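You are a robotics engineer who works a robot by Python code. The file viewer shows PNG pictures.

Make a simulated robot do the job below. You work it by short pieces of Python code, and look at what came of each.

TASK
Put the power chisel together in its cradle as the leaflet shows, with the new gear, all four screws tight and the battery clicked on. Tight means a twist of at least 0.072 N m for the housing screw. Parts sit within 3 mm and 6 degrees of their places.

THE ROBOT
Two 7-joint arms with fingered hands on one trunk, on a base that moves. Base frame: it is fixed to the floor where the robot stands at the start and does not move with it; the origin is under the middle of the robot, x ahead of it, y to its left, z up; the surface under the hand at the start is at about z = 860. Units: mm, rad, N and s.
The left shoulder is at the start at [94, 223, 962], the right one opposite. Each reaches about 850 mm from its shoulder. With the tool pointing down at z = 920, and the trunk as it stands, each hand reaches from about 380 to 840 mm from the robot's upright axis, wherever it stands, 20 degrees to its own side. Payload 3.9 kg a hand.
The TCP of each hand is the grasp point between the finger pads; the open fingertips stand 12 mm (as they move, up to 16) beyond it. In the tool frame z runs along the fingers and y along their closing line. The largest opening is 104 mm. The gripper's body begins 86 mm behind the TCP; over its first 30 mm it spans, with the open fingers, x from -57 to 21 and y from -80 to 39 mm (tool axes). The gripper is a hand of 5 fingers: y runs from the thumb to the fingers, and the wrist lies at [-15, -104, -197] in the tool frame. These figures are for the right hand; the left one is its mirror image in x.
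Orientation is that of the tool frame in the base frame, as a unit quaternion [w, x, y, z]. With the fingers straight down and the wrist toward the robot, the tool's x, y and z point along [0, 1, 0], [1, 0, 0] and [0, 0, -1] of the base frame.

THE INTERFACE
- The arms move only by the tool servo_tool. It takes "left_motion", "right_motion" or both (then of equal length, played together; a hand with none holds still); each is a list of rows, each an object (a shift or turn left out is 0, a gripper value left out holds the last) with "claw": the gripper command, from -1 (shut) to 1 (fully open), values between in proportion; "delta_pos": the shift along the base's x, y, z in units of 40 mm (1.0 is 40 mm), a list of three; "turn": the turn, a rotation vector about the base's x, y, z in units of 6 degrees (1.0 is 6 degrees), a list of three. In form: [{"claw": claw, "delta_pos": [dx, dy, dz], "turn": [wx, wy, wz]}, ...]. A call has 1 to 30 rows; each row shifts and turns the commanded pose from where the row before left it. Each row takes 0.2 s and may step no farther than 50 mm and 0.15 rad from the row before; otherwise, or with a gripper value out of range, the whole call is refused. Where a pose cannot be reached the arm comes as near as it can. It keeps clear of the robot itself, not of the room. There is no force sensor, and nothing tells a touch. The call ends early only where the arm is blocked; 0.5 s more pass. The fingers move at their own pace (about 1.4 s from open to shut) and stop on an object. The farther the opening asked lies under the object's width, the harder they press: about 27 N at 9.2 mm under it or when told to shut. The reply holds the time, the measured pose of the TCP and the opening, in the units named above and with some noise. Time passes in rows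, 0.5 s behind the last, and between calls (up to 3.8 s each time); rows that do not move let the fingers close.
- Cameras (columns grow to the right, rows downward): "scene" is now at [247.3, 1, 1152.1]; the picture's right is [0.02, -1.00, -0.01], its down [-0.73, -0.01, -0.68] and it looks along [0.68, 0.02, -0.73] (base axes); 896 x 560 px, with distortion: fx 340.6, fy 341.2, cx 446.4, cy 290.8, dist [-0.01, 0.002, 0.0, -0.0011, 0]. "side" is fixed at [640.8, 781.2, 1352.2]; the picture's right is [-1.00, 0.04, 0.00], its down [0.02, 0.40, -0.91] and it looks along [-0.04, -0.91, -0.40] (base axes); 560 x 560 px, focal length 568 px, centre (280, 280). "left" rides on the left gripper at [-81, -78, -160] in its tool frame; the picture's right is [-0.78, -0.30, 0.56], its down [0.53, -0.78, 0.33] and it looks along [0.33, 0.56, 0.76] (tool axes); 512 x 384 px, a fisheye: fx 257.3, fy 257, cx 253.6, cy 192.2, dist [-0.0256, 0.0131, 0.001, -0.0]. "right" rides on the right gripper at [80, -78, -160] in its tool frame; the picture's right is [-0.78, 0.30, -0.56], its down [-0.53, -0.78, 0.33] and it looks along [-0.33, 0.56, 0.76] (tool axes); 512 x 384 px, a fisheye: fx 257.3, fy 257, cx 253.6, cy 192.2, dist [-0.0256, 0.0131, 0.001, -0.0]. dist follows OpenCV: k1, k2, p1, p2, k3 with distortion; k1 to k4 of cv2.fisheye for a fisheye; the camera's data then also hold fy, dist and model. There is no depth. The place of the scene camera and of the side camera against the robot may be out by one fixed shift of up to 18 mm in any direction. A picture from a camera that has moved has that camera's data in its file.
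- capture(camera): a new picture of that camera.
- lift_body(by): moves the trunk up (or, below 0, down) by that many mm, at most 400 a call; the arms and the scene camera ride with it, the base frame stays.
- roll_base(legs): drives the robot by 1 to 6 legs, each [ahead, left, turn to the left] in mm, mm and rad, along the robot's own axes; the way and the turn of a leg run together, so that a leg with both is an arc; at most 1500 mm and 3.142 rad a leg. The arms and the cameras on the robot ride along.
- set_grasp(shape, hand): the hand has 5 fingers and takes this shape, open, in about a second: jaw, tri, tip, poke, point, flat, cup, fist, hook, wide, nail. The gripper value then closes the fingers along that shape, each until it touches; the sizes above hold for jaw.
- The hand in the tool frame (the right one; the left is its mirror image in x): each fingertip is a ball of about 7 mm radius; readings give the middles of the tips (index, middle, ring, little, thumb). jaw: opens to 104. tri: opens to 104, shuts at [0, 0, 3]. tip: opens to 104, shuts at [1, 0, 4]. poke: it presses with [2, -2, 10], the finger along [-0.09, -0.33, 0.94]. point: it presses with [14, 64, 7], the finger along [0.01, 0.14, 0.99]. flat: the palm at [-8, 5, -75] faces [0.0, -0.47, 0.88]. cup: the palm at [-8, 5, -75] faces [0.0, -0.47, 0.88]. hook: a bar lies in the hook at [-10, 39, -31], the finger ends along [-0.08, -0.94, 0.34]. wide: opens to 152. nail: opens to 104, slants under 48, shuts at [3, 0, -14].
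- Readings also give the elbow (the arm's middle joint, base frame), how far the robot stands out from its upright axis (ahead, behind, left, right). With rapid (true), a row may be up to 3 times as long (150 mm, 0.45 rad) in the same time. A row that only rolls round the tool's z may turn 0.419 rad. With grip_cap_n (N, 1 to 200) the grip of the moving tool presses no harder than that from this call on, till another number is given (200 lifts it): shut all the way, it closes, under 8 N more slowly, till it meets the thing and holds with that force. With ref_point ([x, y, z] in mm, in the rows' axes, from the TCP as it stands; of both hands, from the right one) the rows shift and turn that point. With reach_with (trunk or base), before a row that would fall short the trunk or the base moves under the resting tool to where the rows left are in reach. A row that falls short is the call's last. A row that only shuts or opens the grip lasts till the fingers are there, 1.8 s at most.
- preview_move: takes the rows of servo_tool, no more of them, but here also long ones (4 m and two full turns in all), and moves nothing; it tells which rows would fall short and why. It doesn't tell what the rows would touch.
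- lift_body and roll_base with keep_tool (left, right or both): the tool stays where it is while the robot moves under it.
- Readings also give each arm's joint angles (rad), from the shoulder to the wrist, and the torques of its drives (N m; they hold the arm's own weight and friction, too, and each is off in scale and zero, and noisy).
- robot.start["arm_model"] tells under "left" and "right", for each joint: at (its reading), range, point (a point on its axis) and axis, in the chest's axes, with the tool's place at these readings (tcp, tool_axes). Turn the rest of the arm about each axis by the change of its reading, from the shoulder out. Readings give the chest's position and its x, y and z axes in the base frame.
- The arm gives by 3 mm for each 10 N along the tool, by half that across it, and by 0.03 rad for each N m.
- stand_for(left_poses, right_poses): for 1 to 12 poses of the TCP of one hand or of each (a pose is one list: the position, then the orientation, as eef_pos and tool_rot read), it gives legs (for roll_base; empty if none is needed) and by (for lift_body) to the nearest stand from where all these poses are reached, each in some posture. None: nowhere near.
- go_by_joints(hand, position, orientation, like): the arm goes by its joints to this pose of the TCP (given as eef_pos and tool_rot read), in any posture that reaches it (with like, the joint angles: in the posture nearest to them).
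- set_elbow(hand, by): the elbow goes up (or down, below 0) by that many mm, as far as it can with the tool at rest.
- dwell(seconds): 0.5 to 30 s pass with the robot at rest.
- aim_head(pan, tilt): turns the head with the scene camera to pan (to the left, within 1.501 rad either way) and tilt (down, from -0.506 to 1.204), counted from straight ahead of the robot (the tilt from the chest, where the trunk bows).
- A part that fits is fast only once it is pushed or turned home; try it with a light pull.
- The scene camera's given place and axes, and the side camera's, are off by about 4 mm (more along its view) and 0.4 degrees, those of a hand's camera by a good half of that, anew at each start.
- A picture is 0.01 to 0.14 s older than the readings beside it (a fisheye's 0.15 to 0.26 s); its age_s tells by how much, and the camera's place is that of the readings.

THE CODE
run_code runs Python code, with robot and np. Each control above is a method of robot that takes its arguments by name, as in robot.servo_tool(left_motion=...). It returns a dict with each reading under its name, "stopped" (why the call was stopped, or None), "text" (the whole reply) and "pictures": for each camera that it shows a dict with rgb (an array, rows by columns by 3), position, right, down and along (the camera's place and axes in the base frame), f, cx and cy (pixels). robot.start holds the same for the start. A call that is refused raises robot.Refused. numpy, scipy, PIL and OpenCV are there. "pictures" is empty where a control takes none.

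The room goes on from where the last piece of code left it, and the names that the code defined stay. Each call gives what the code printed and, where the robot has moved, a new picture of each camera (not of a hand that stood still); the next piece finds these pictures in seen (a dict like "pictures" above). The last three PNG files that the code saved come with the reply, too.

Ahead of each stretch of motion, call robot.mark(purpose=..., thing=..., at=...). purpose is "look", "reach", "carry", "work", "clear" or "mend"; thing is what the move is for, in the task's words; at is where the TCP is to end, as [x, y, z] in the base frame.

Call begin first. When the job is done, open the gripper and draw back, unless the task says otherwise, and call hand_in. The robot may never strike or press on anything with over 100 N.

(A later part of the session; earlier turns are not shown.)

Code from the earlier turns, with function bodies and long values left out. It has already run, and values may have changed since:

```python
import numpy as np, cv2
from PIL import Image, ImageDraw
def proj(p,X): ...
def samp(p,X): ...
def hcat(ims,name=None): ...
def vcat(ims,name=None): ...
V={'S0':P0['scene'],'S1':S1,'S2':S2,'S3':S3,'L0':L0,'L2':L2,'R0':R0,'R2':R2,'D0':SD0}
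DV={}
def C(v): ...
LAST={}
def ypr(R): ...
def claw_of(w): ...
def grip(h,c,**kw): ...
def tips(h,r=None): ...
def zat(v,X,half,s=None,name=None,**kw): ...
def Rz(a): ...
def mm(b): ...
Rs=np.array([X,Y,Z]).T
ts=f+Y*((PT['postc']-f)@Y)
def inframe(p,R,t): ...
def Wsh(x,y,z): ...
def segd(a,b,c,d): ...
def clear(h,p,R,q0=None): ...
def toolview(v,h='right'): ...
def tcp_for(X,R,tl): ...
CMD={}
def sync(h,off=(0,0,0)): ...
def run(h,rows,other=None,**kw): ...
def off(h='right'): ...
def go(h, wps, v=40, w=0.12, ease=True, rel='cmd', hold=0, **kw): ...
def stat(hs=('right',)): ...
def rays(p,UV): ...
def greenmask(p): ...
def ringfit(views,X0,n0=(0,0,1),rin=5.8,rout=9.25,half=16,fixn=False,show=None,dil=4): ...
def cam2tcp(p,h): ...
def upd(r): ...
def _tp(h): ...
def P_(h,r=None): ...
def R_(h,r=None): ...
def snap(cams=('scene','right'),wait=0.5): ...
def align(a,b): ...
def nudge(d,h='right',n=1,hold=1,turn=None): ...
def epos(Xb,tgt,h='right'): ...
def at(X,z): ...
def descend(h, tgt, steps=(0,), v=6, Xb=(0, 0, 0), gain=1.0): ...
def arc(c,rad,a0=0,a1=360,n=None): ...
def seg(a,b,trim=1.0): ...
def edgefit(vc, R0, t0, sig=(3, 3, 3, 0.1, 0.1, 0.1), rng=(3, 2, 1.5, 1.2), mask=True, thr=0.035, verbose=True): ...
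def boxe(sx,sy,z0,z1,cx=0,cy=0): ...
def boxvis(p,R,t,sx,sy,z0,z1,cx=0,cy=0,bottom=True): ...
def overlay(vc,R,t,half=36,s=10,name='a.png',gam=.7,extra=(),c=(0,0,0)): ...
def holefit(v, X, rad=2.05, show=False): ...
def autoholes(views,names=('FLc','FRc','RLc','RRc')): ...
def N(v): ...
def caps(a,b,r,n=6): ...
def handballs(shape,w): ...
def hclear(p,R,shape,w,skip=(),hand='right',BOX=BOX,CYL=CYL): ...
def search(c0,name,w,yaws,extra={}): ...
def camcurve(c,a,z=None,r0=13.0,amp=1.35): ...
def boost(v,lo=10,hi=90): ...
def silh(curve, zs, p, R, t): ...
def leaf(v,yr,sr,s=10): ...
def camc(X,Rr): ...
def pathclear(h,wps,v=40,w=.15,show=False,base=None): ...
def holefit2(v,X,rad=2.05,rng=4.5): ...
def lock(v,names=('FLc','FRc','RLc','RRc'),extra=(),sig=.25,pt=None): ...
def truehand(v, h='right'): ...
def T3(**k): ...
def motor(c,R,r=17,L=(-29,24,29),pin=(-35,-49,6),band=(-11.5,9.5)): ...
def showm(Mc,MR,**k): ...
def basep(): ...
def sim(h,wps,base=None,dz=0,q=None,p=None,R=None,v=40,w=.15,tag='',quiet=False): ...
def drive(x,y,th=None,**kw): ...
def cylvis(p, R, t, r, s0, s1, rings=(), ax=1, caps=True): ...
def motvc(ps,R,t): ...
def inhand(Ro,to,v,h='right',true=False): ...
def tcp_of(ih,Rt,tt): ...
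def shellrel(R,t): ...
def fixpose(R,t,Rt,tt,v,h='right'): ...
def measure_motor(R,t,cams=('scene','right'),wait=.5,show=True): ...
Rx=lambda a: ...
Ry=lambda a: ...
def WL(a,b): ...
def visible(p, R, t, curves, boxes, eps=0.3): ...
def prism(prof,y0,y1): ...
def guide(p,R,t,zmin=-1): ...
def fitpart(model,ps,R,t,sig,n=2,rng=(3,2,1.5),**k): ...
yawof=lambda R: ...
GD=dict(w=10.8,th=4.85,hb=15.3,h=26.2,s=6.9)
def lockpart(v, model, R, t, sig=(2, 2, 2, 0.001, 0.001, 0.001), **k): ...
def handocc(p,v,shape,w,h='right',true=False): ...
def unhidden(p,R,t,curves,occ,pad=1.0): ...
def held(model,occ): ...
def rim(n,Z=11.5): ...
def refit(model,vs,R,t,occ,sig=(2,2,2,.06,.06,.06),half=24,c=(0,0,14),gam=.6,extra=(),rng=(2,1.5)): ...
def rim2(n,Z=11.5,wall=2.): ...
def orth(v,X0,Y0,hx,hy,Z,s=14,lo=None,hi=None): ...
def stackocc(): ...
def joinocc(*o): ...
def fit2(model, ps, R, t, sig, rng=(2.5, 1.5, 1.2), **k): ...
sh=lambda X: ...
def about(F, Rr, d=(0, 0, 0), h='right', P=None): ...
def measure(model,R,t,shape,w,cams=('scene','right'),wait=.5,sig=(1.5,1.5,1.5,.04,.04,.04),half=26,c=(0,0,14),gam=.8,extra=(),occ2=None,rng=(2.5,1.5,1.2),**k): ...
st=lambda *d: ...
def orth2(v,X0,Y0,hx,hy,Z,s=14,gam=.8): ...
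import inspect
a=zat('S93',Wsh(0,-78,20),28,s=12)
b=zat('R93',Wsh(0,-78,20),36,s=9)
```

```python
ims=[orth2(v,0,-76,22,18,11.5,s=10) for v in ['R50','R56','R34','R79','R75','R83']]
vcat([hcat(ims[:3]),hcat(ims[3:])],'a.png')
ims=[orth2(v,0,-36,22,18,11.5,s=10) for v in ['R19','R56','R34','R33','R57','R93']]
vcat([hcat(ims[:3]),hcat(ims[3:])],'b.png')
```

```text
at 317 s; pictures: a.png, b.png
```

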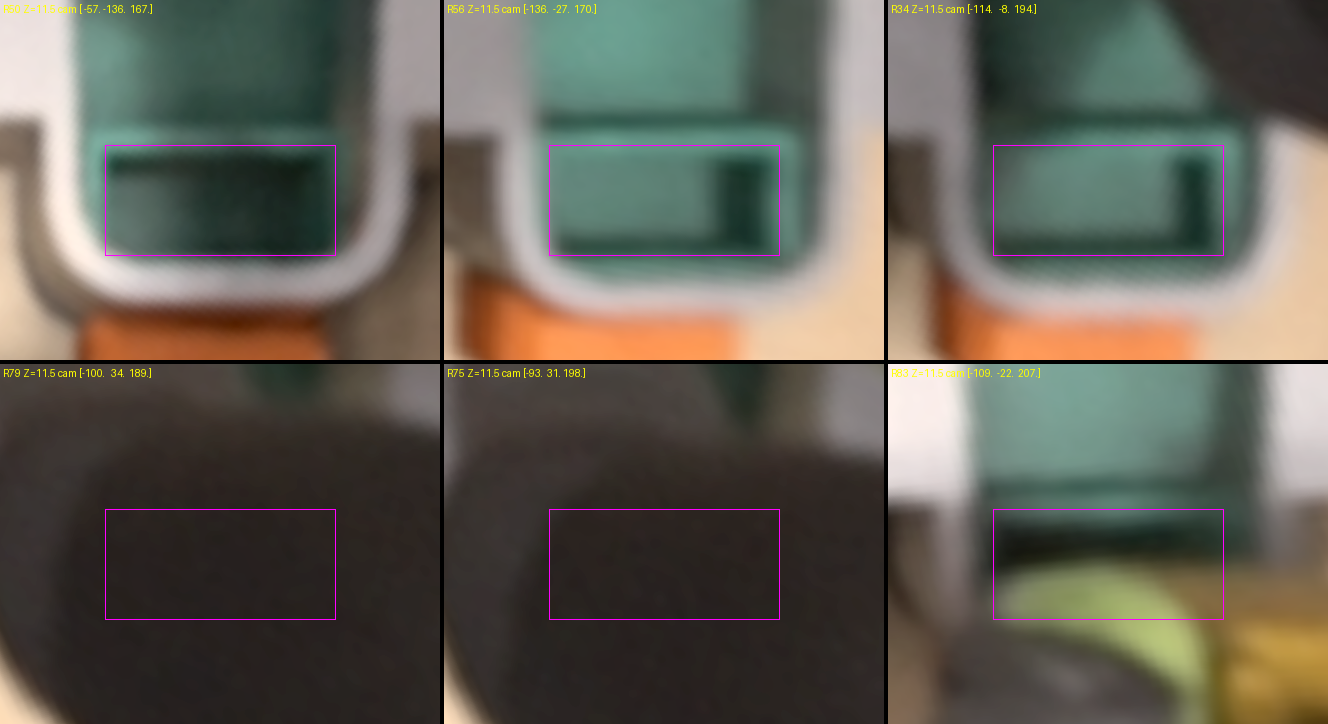

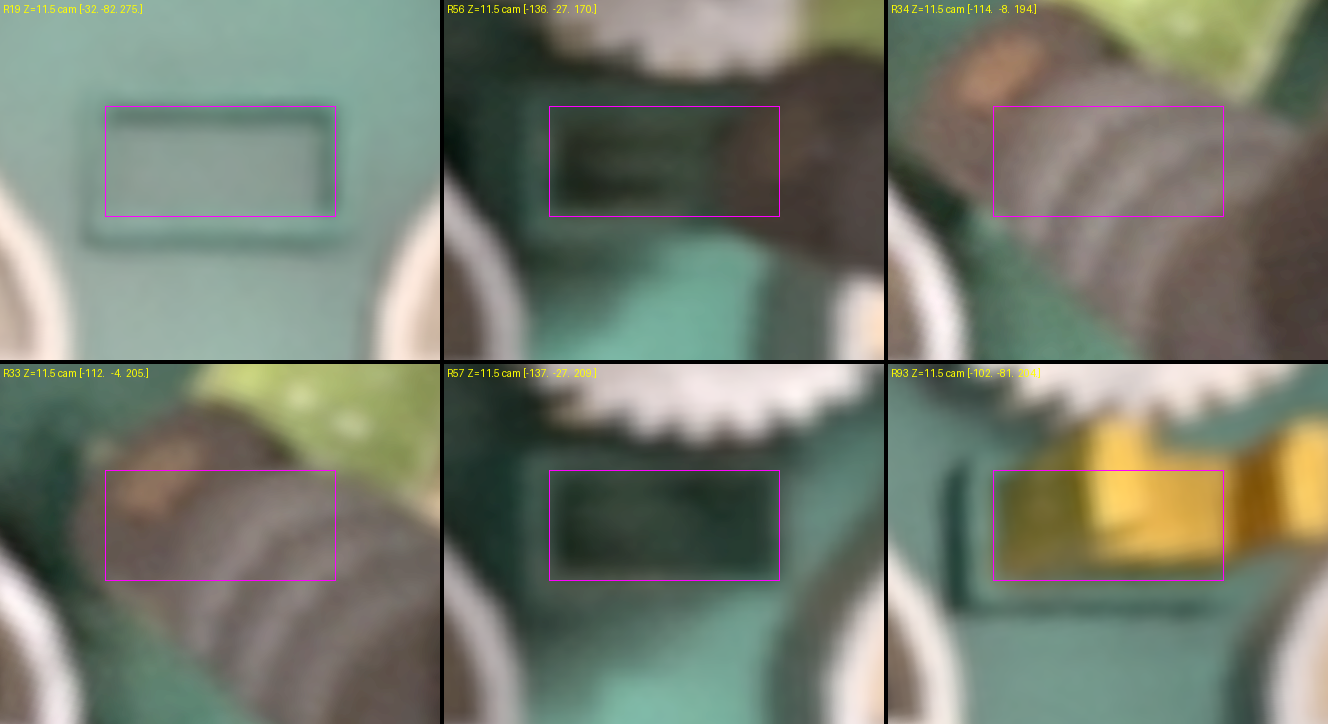

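```python
print(LAST['right_fingertips'], LAST['right_opening'])
T=tips('right'); print(T)
P,Rh=truehand('R93'); print(sh(P), ypr(Rh))
Pm,Rm=P_('right'),R_('right')
for x in np.array(LAST['right_fingertips']).reshape(-1,3):
    print(x, sh(x).round(1), (Rm.T@(x-Pm)).round(1))
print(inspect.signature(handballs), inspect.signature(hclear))
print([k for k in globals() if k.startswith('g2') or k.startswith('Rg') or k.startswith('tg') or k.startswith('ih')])
```

```text
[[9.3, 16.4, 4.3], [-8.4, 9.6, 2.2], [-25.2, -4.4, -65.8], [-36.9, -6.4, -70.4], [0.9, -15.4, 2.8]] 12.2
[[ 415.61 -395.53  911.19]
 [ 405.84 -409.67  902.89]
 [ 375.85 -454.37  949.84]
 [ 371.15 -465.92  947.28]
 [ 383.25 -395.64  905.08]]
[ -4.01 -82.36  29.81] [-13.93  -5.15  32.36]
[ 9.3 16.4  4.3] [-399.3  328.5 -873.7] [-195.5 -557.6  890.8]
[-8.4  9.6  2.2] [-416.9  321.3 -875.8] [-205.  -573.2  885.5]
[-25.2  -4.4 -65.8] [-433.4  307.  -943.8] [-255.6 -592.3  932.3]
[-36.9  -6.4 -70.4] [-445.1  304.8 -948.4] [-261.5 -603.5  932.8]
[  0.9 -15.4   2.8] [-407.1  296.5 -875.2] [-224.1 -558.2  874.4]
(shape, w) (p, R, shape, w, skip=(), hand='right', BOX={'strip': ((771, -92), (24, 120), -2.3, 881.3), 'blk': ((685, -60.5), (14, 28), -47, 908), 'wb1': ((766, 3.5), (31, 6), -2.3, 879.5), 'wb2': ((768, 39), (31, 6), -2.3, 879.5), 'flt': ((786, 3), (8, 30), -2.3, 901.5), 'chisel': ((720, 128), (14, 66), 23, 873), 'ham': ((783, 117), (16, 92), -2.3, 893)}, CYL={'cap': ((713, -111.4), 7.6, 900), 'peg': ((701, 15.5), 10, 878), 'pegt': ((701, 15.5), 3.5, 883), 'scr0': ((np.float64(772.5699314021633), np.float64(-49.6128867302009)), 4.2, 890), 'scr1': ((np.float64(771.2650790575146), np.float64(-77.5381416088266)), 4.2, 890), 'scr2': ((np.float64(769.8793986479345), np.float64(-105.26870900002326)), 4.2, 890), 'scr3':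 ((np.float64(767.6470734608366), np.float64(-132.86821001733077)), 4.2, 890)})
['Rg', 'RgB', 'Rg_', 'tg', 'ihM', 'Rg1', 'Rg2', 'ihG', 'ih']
at 317 s; pictures: none, as the robot has not moved
```

```python
def orthY(v,Y0,xr,zr,s=16,gam=.7,marks=()):
    a=np.arange(xr[0],xr[1],1/s); b=np.arange(zr[1],zr[0],-1/s); A,B=np.meshgrid(a,b)
    W=ts+np.stack([A,Y0+0*A,B],-1)@Rs.T; im=samp(C(v),W).astype(float); im=Image.fromarray((255*(im/255)**gam).astype(np.uint8)); d=ImageDraw.Draw(im)
    for x in range(int(np.ceil(xr[0]/5)*5),int(xr[1])+1,5): d.line([((x-xr[0])*s,0),((x-xr[0])*s,8)],fill=(255,0,0)); d.text(((x-xr[0])*s+2,8),str(x),fill=(255,0,0))
    for z in range(int(np.ceil(zr[0]/5)*5),int(zr[1])+1,5): d.line([(0,(zr[1]-z)*s),(8,(zr[1]-z)*s)],fill=(255,0,0)); d.text((10,(zr[1]-z)*s-5),str(z),fill=(255,0,0))
    for x,z in marks: d.ellipse([(x-xr[0])*s-2,(zr[1]-z)*s-2,(x-xr[0])*s+2,(zr[1]-z)*s+2],fill=(255,0,255))
    d.text((30,25),v+' Y=%.1f'%Y0,fill=(255,255,0)); return im
for k in ['S64','S71','S73','S74','S79','S80','S81','S83','S84','S89','S92','S93']:
    if k in V: print(k,sh(C(k)['position']).round(1),k in DV)
mk=[(-11.2,11.5),(10.4,11.5),(-11.2,26.8),(10.4,26.8)]
ims=[orthY(v,-73.3,(-22,22),(0,42),s=10,marks=mk) for v in ['S71','S80','S83','S89','S92','S93']]
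vcat([hcat(ims[:3]),hcat(ims[3:])],'a.png')
```

```text
S64 [-108.6  412.5  256.2] True
S71 [-107.6  412.5  254.4] True
S73 [-106.2  413.9  254.3] False
S74 [-107.8  412.3  254.5] True
S79 [-107.7  412.2  254.4] True
S80 [-107.6  412.2  254.4] True
S81 [-103.3  414.9  251.2] False
S83 [-106.   412.2  251.3] True
S84 [-106.4  412.2  252. ] True
S89 [-110.6  412.9  258.5] True
S92 [-108.9  412.1  255.9] True
S93 [-109.   412.4  256. ] True
at 317 s; pictures: a.png
```

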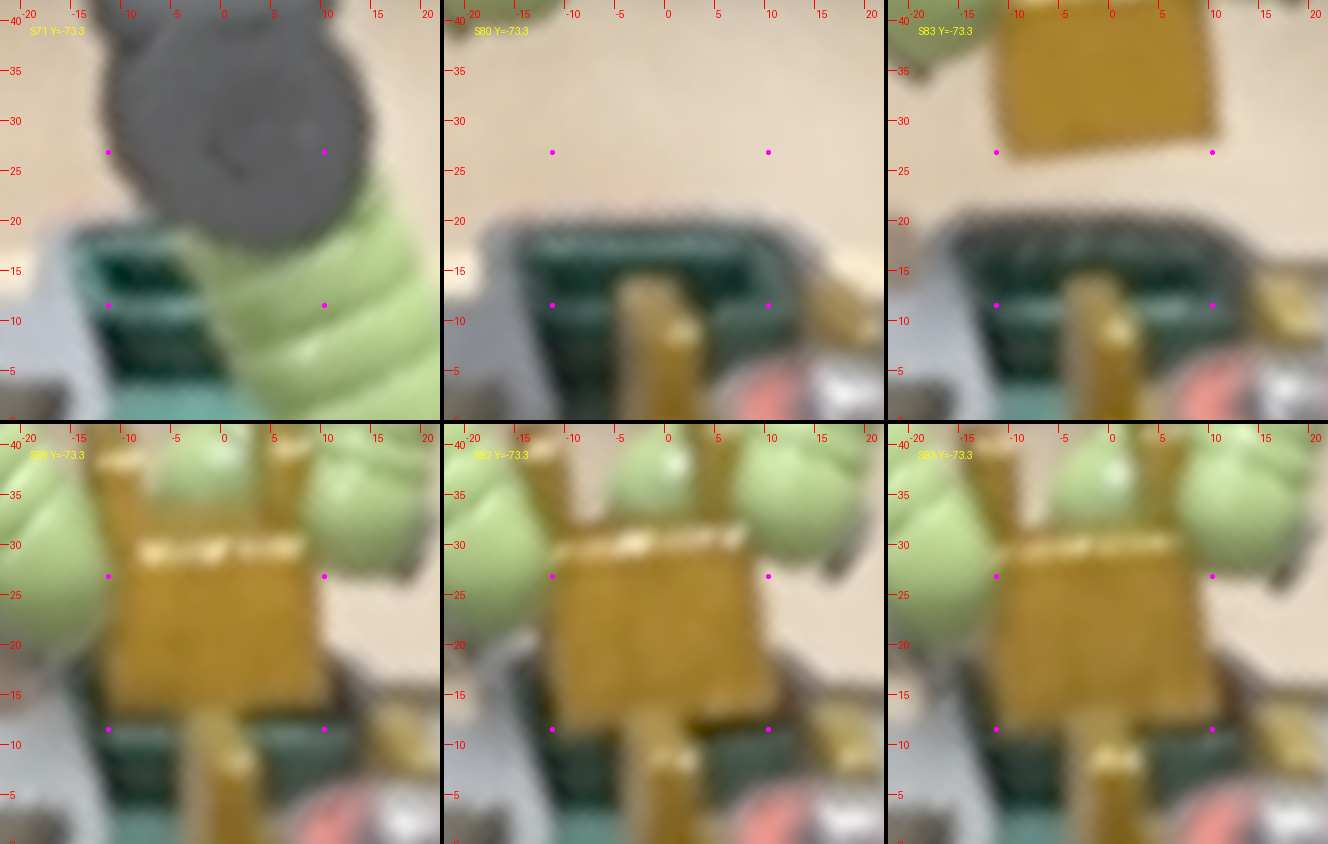

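```python
ims=[orth2('R93',0,-80,20,14,Z,s=16,gam=1) for Z in (38.6,27.6)]
ims2=[orth2('R93',0,-34,20,14,Z,s=16,gam=1) for Z in (30.5,19.6)]
vcat([hcat(ims),hcat(ims2)],'a.png')
print(LAST['right_joint torques'])
```

```text
[0.08, -6.77, 4.09, 1.83, 0.35, 0.32, -0.16]
at 317 s; pictures: a.png
```

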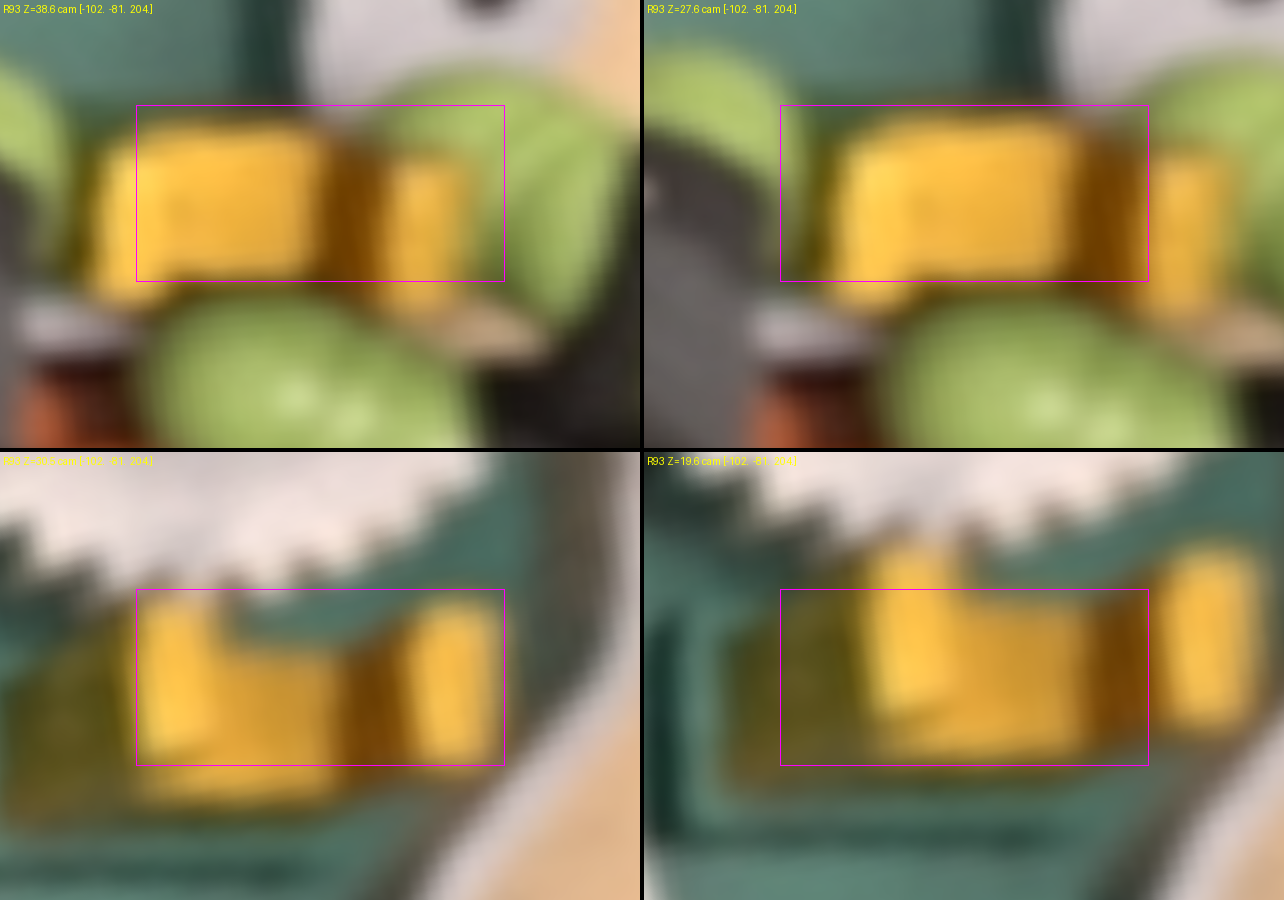

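```python
robot.mark(purpose='mend',thing='second brass guide',at=[float(x) for x in Wsh(-4,-82,33)])
p1,R1=about(Wsh(0,-78.9,30),Rx(-3),(0,0,3.2))
p2,R2=about(Wsh(0,-78.9,30),Rx(-8.5),(0,0,4.3))
go('right',[(p1,R1,None),(p2,R2,None)],v=6,w=.04,hold=1)
vs=snap()
for v in vs: lock(v)
def g2view(vs,Zb):
    P,Rh=truehand(vs[1]); print('hand',sh(P).round(2),ypr(Rh),'true-cmd',(P-CMD['right'][0]).round(2),'open',LAST['right_opening'],LAST['right_joint torques'])
    a=hcat([orth2(vs[1],0,-80,20,14,Z,s=16,gam=1) for Z in (Zb+26.2,Zb+15.3)])
    b=hcat([orthY(vs[0],-73.3,(-20,20),(5,33),s=16,marks=mk),orthY('S80',-73.3,(-20,20),(5,33),s=16,marks=mk)])
    vcat([a,b],'a.png')
g2view(vs,13.5)
```

```text
rows 6 err [ 0.12 -2.57  0.96] [ 0.33 -0.06 -0.25] meas-cmd [ 0.12 -2.57  0.96] [ 0.33 -0.06 -0.25]
views ['S94', 'R94']
S94 4 holes; px before [0.2 0.1 0.3 0.1 0.3 0.1 0.2 0.1] after [-0.1  0.   0.   0.   0.1 -0.   0.   0. ]
R94 4 holes; px before [-0.4  0.6 -0.4  0.6 -0.4  0.2 -0.4  0.4] after [ 0.1 -0.  -0.   0.1 -0.  -0.1 -0.   0.1]
hand [ -3.81 -82.6   32.55] [-13.12  -6.69  24.35] true-cmd [-0.27 -2.22  0.76] open 12.1 [0.99, -6.75, 5.3, 1.4, 0.48, 1.1, -0.04]
at 319 s; pictures: scene, right, side, a.png
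```

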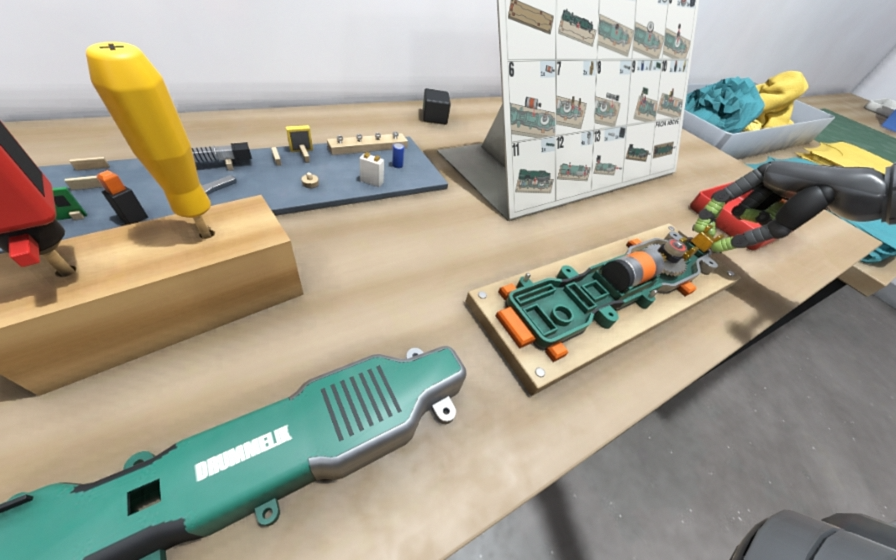

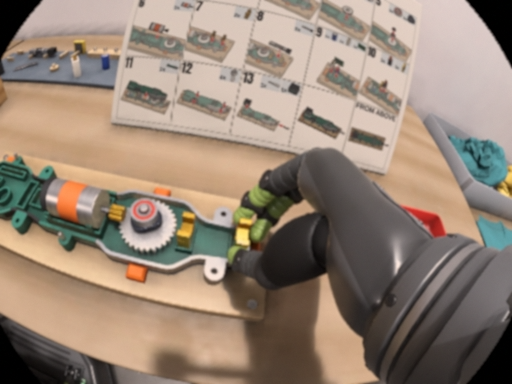

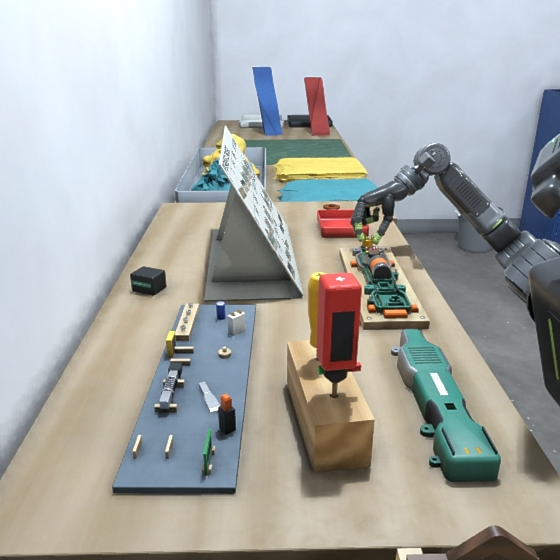

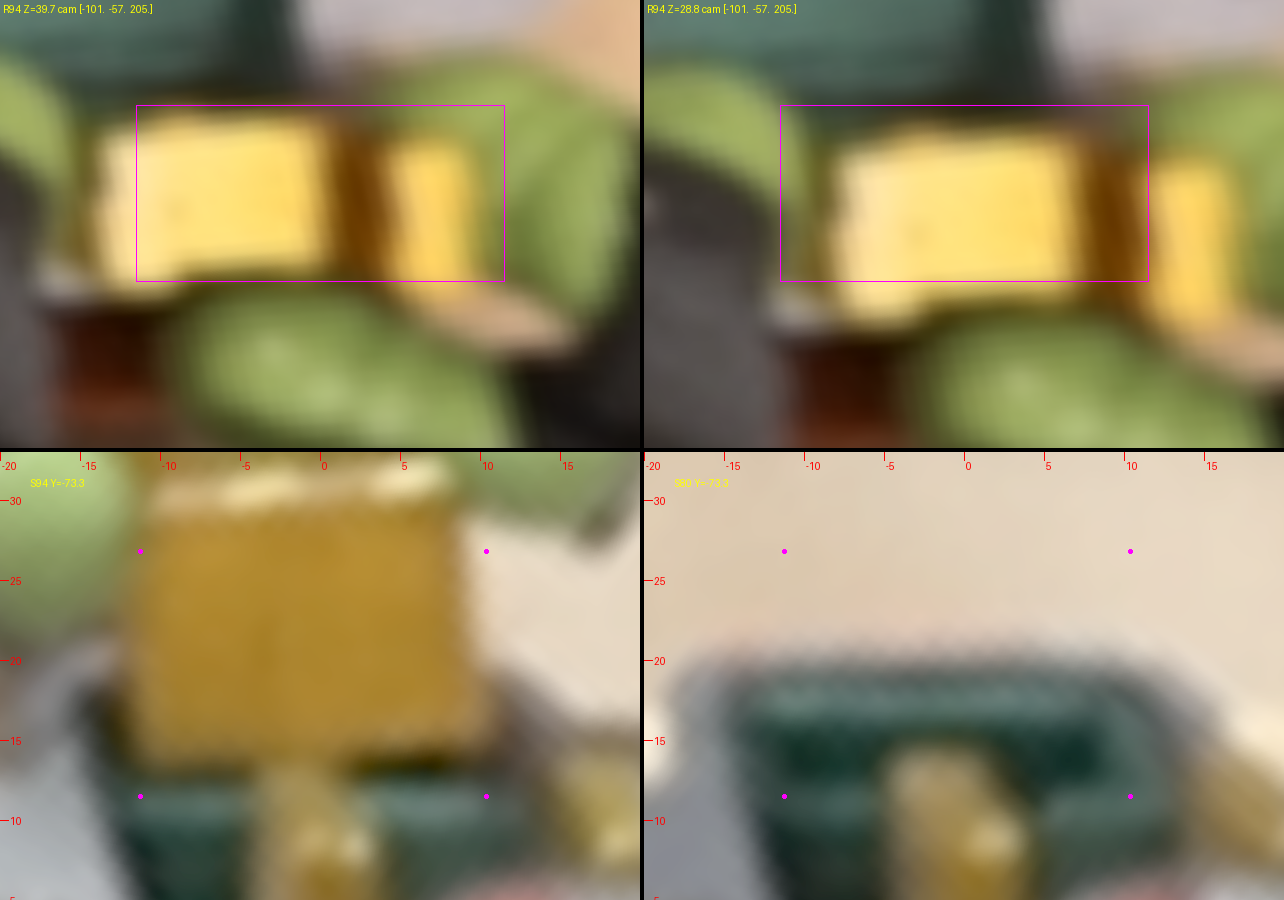

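```python
robot.mark(purpose='mend',thing='second brass guide',at=[float(x) for x in Wsh(-4,-81.7,30)])
run('right',[st(0.15,0.9,0),st(0,0,-0.7),st(0,0,-0.8),st(0,0,-0.8),st(0,0,0)])
vs=snap()
for v in vs: lock(v)
g2view(vs,11.5)
```

```text
views ['S95', 'R95']
S95 4 holes; px before [0.2 0.1 0.2 0.1 0.3 0.1 0.3 0.1] after [-0.1  0.   0.   0.   0.1 -0.   0.   0. ]
R95 4 holes; px before [ 0.6 -1.   0.8 -1.2 -0.2 -1.3  0.1 -1.1] after [-0.   0.   0.1 -0.1 -0.  -0.1 -0.   0.1]
hand [ -3.83 -81.16  30.74] [-13.17  -6.76  24.3 ] true-cmd [-0.42 -1.67  1.24] open 13.4 [0.77, -6.61, 5.2, 1.56, 0.43, 1.15, -0.01]
at 321 s; pictures: scene, side, a.png
```

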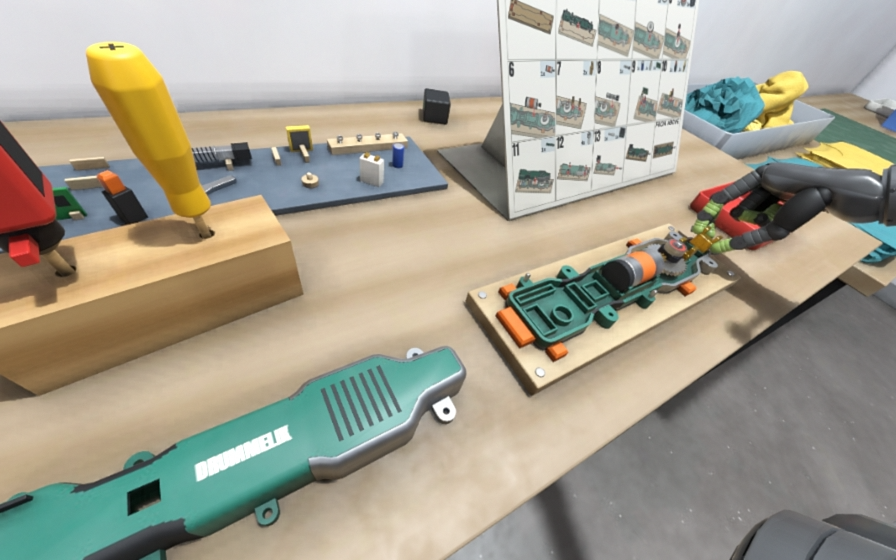

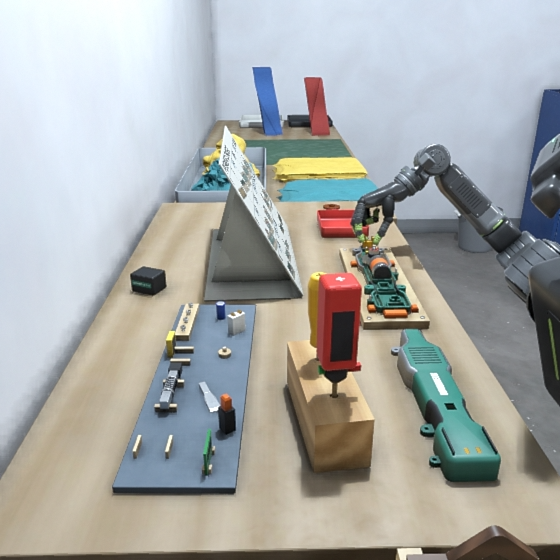

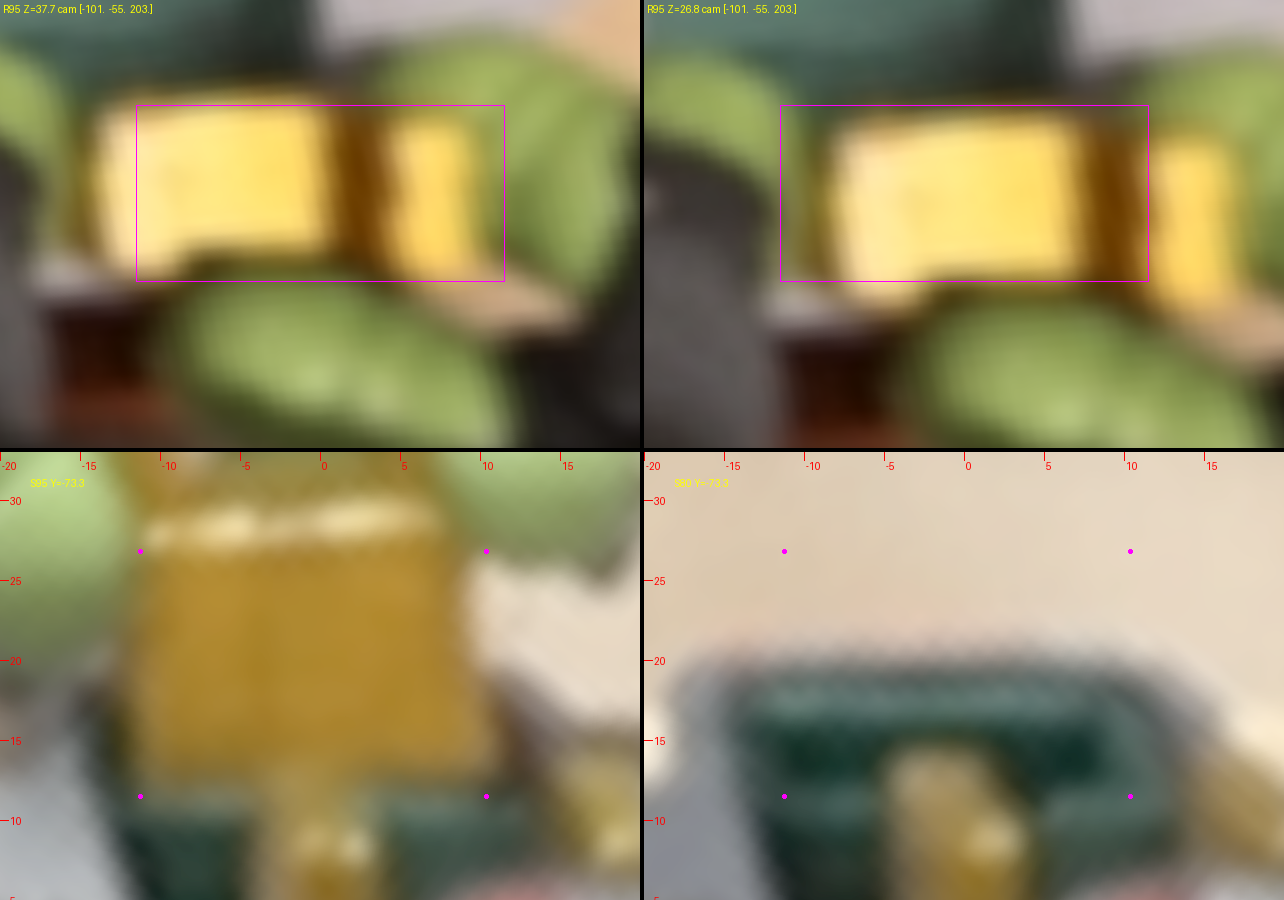

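```python
robot.mark(purpose='carry',thing='second brass guide',at=[float(x) for x in Wsh(-3,-81.3,26)])
p1,R1=about(Wsh(0,-78.3,11.5),Ry(2.5),(0,0,-1.6))
p2,R2=about(Wsh(0,-78.3,11.5),Ry(3.0),(0,0,-4.5))
go('right',[(p1,R1,None),(p2,R2,None)],v=5,w=.04,hold=1)
vs=snap()
for v in vs: lock(v)
g2view(vs,7)
print(np.array([sh(x) for x in tips('right')]).round(1))
```

```text
rows 2 err [-0.99 -1.57  2.61] [ 0.04 -0.38 -0.19] meas-cmd [-0.99 -1.57  2.61] [ 0.04 -0.38 -0.19]
views ['S96', 'R96']
S96 4 holes; px before [ 0.1 -0.1  0.3 -0.1  0.3  0.   0.3  0.1] after [-0.1 -0.1  0.1 -0.   0.   0.   0.1  0.1]
R96 4 holes; px before [ 0.4 -0.5  0.4 -0.5  0.4 -0.8  0.5 -0.4] after [ 0.   0.1 -0.  -0.1 -0.  -0.2  0.   0.1]
hand [ -2.98 -81.44  27.86] [-13.07  -4.17  23.36] true-cmd [-0.53 -1.97  2.7 ] open 13.5 [0.18, -6.65, 3.94, 1.36, 0.24, 0.8, -0.09]
[[  12.7  -74.4   28.4]
 [   4.1  -91.2   23.7]
 [ -21.5 -127.7   77.6]
 [ -26.  -139.6   77.1]
 [ -18.9  -76.4   23.6]]
at 322 s; pictures: scene, side, a.png
```

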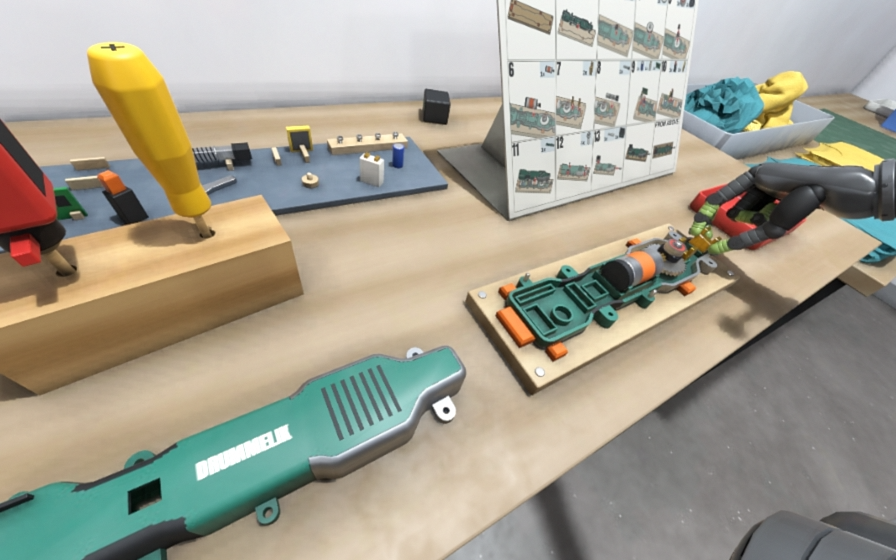

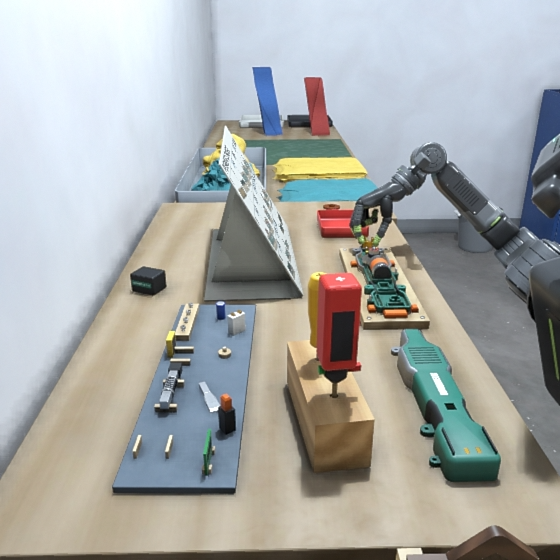

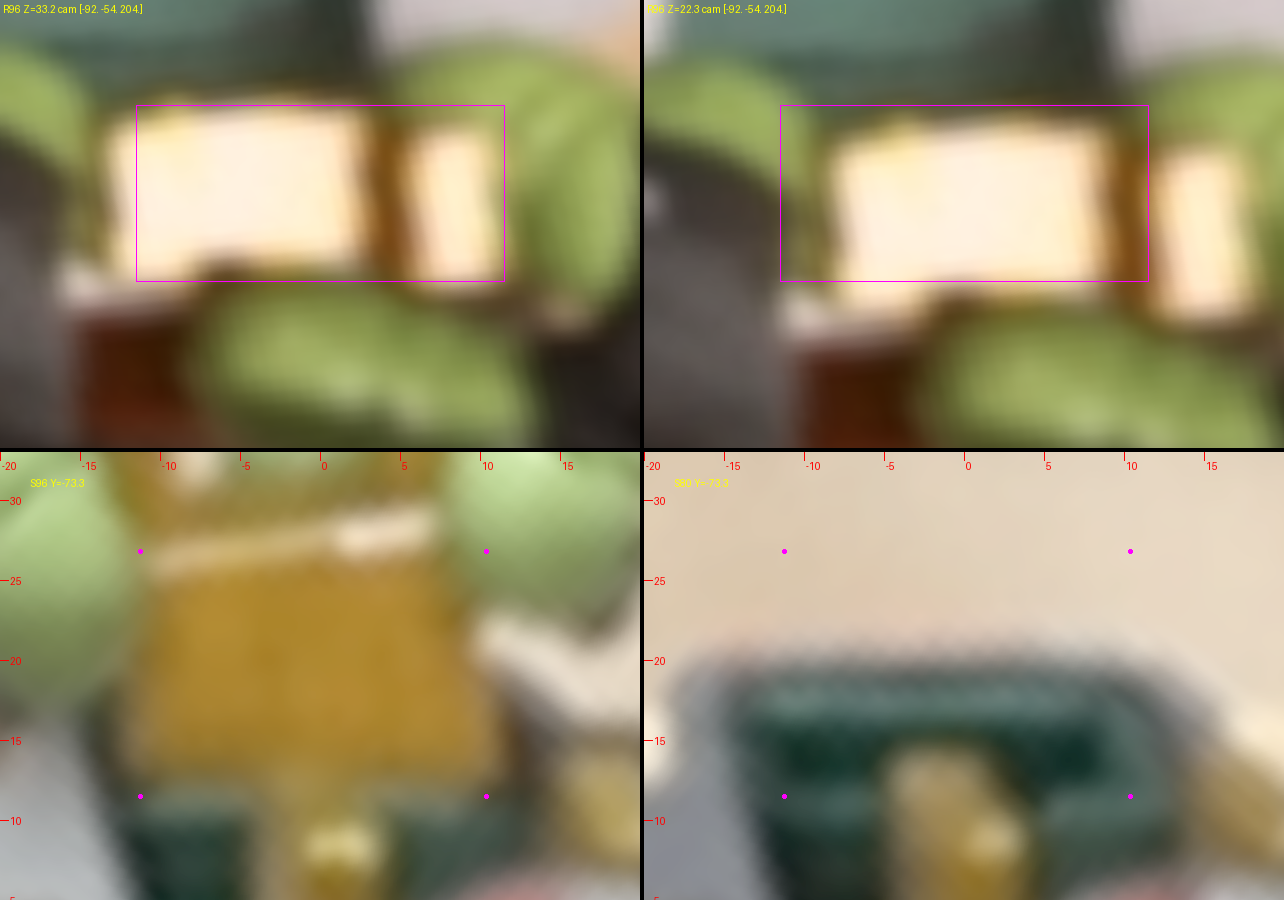

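```python
robot.mark(purpose='work',thing='second brass guide',at=[float(x) for x in Wsh(-4.3,-81.3,27)])
run('right',[st(-0.2,0,1.6),st(-0.6,0,0.5),st(-0.6,0,0),st(0,0,0),st(0,0,-1.0),st(0,0,0)])
vs=snap()
for v in vs: lock(v)
g2view(vs,8)
```

```text
views ['S97', 'R97']
S97 4 holes; px before [ 0.2  0.   0.3 -0.1  0.3  0.   0.3  0. ] after [-0.1  0.1  0.1 -0.1  0.1 -0.   0.1  0. ]
R97 4 holes; px before [ 0.1  0.4  0.   0.4  0.  -0.   0.2  0.2] after [ 0.   0.1 -0.1 -0.  -0.  -0.1  0.   0.1]
hand [ -3.9  -81.67  27.3 ] [-13.04  -3.98  23.25] true-cmd [-0.05 -2.19  1.05] open 13.4 [1.02, -6.58, 5.38, 1.33, 0.41, 1.08, -0.02]
at 324 s; pictures: scene, side, a.png
```

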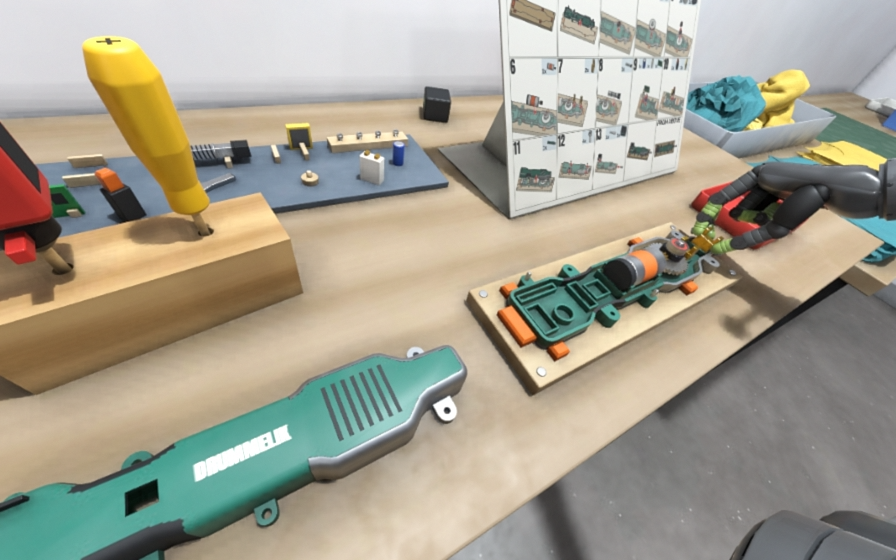

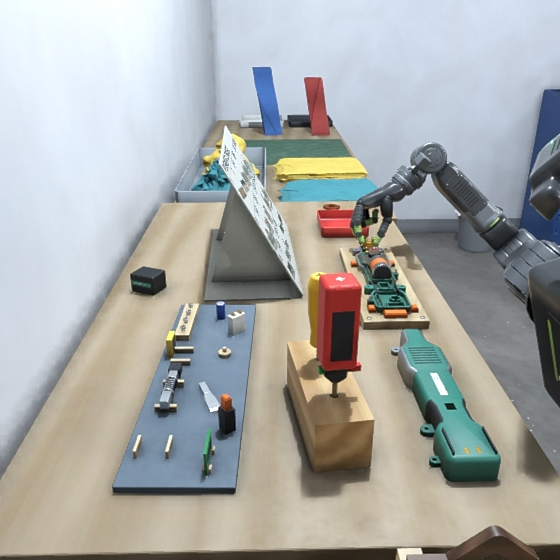

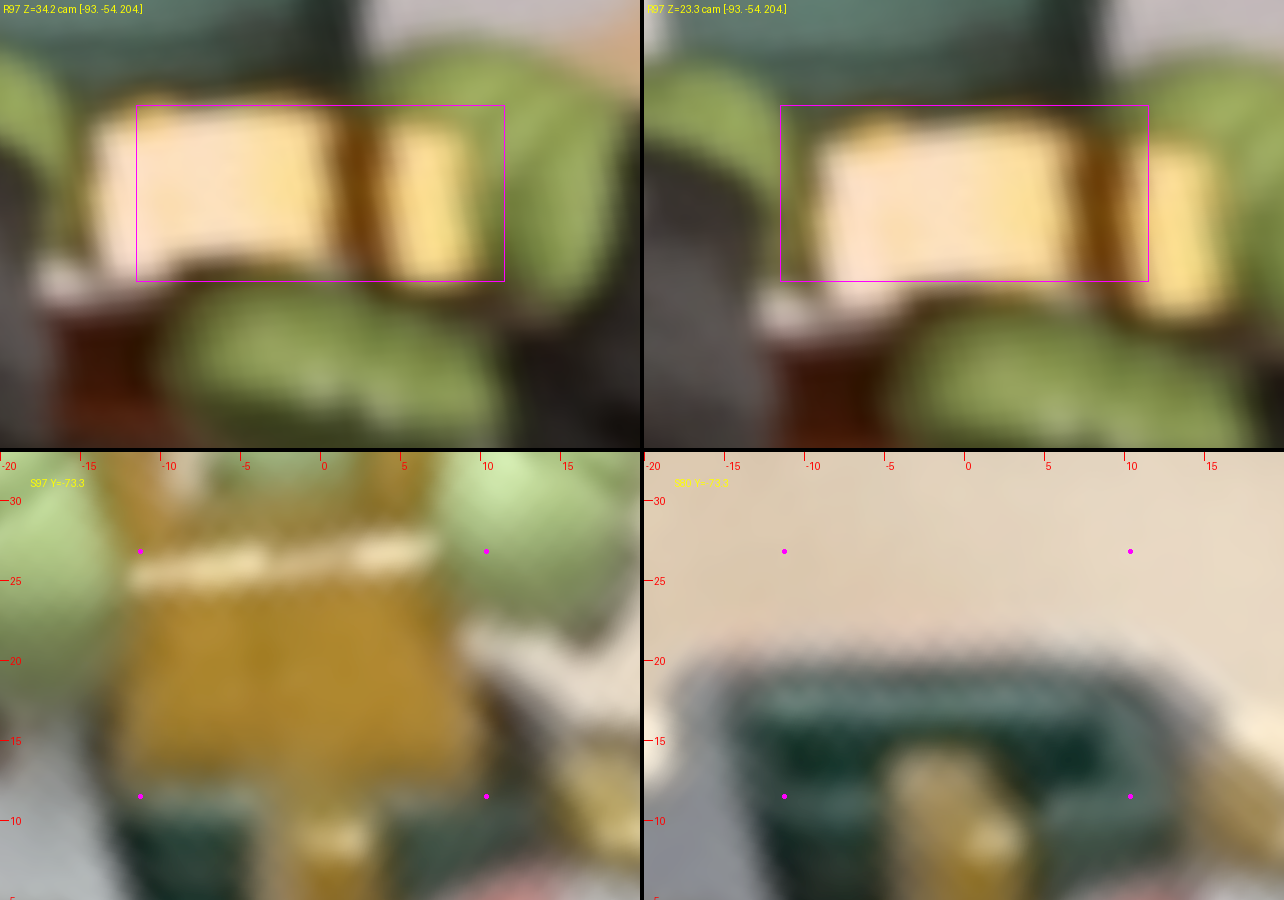

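```python
robot.mark(purpose='carry',thing='second brass guide',at=[float(x) for x in Wsh(-2.3,-81.6,25.5)])
p1,R1=about(Wsh(-0.3,-78.3,10.5),Ry(2.5),(0,0,-0.8))
p2,R2=about(Wsh(-0.3,-78.3,10.5),Ry(5.0),(0,0,-1.8))
go('right',[(p1,R1,None),(p2,R2,None)],v=4,w=.025,hold=1)
print(LAST['right_joint torques'])
robot.mark(purpose='clear',thing='second brass guide',at=[float(x) for x in Wsh(-2.3,-81.6,25.5)])
grip('right',claw_of(34))
vs=snap()
for v in vs: lock(v)
g2view(vs,4.3)
```

```text
rows 5 err [-0.7  -2.13  1.46] [ 0.04  0.17 -0.28] meas-cmd [-0.7  -2.13  1.46] [ 0.04  0.17 -0.28]
[1.37, -6.46, 5.73, 1.15, 0.43, 1.03, -0.06]
views ['S98', 'R98']
S98 4 holes; px before [ 0.  -0.1  0.  -0.2  0.3 -0.   0.3  0.1] after [-0.1  0.  -0.1 -0.1  0.1  0.   0.1  0.1]
R98 4 holes; px before [-0.5  0.1 -0.2 -0.4 -0.3 -0.4 -0.2 -0.2] after [-0.1  0.2  0.1 -0.2  0.  -0.1 -0.   0.1]
hand [ -3.2  -81.22  26.61] [-13.05   1.13  22.13] true-cmd [-0.73 -1.74  1.9 ] open 35.0 [1.48, -6.4, 5.31, 1.42, 0.38, 0.96, -0.04]
at 327 s; pictures: scene, right, side, a.png
```

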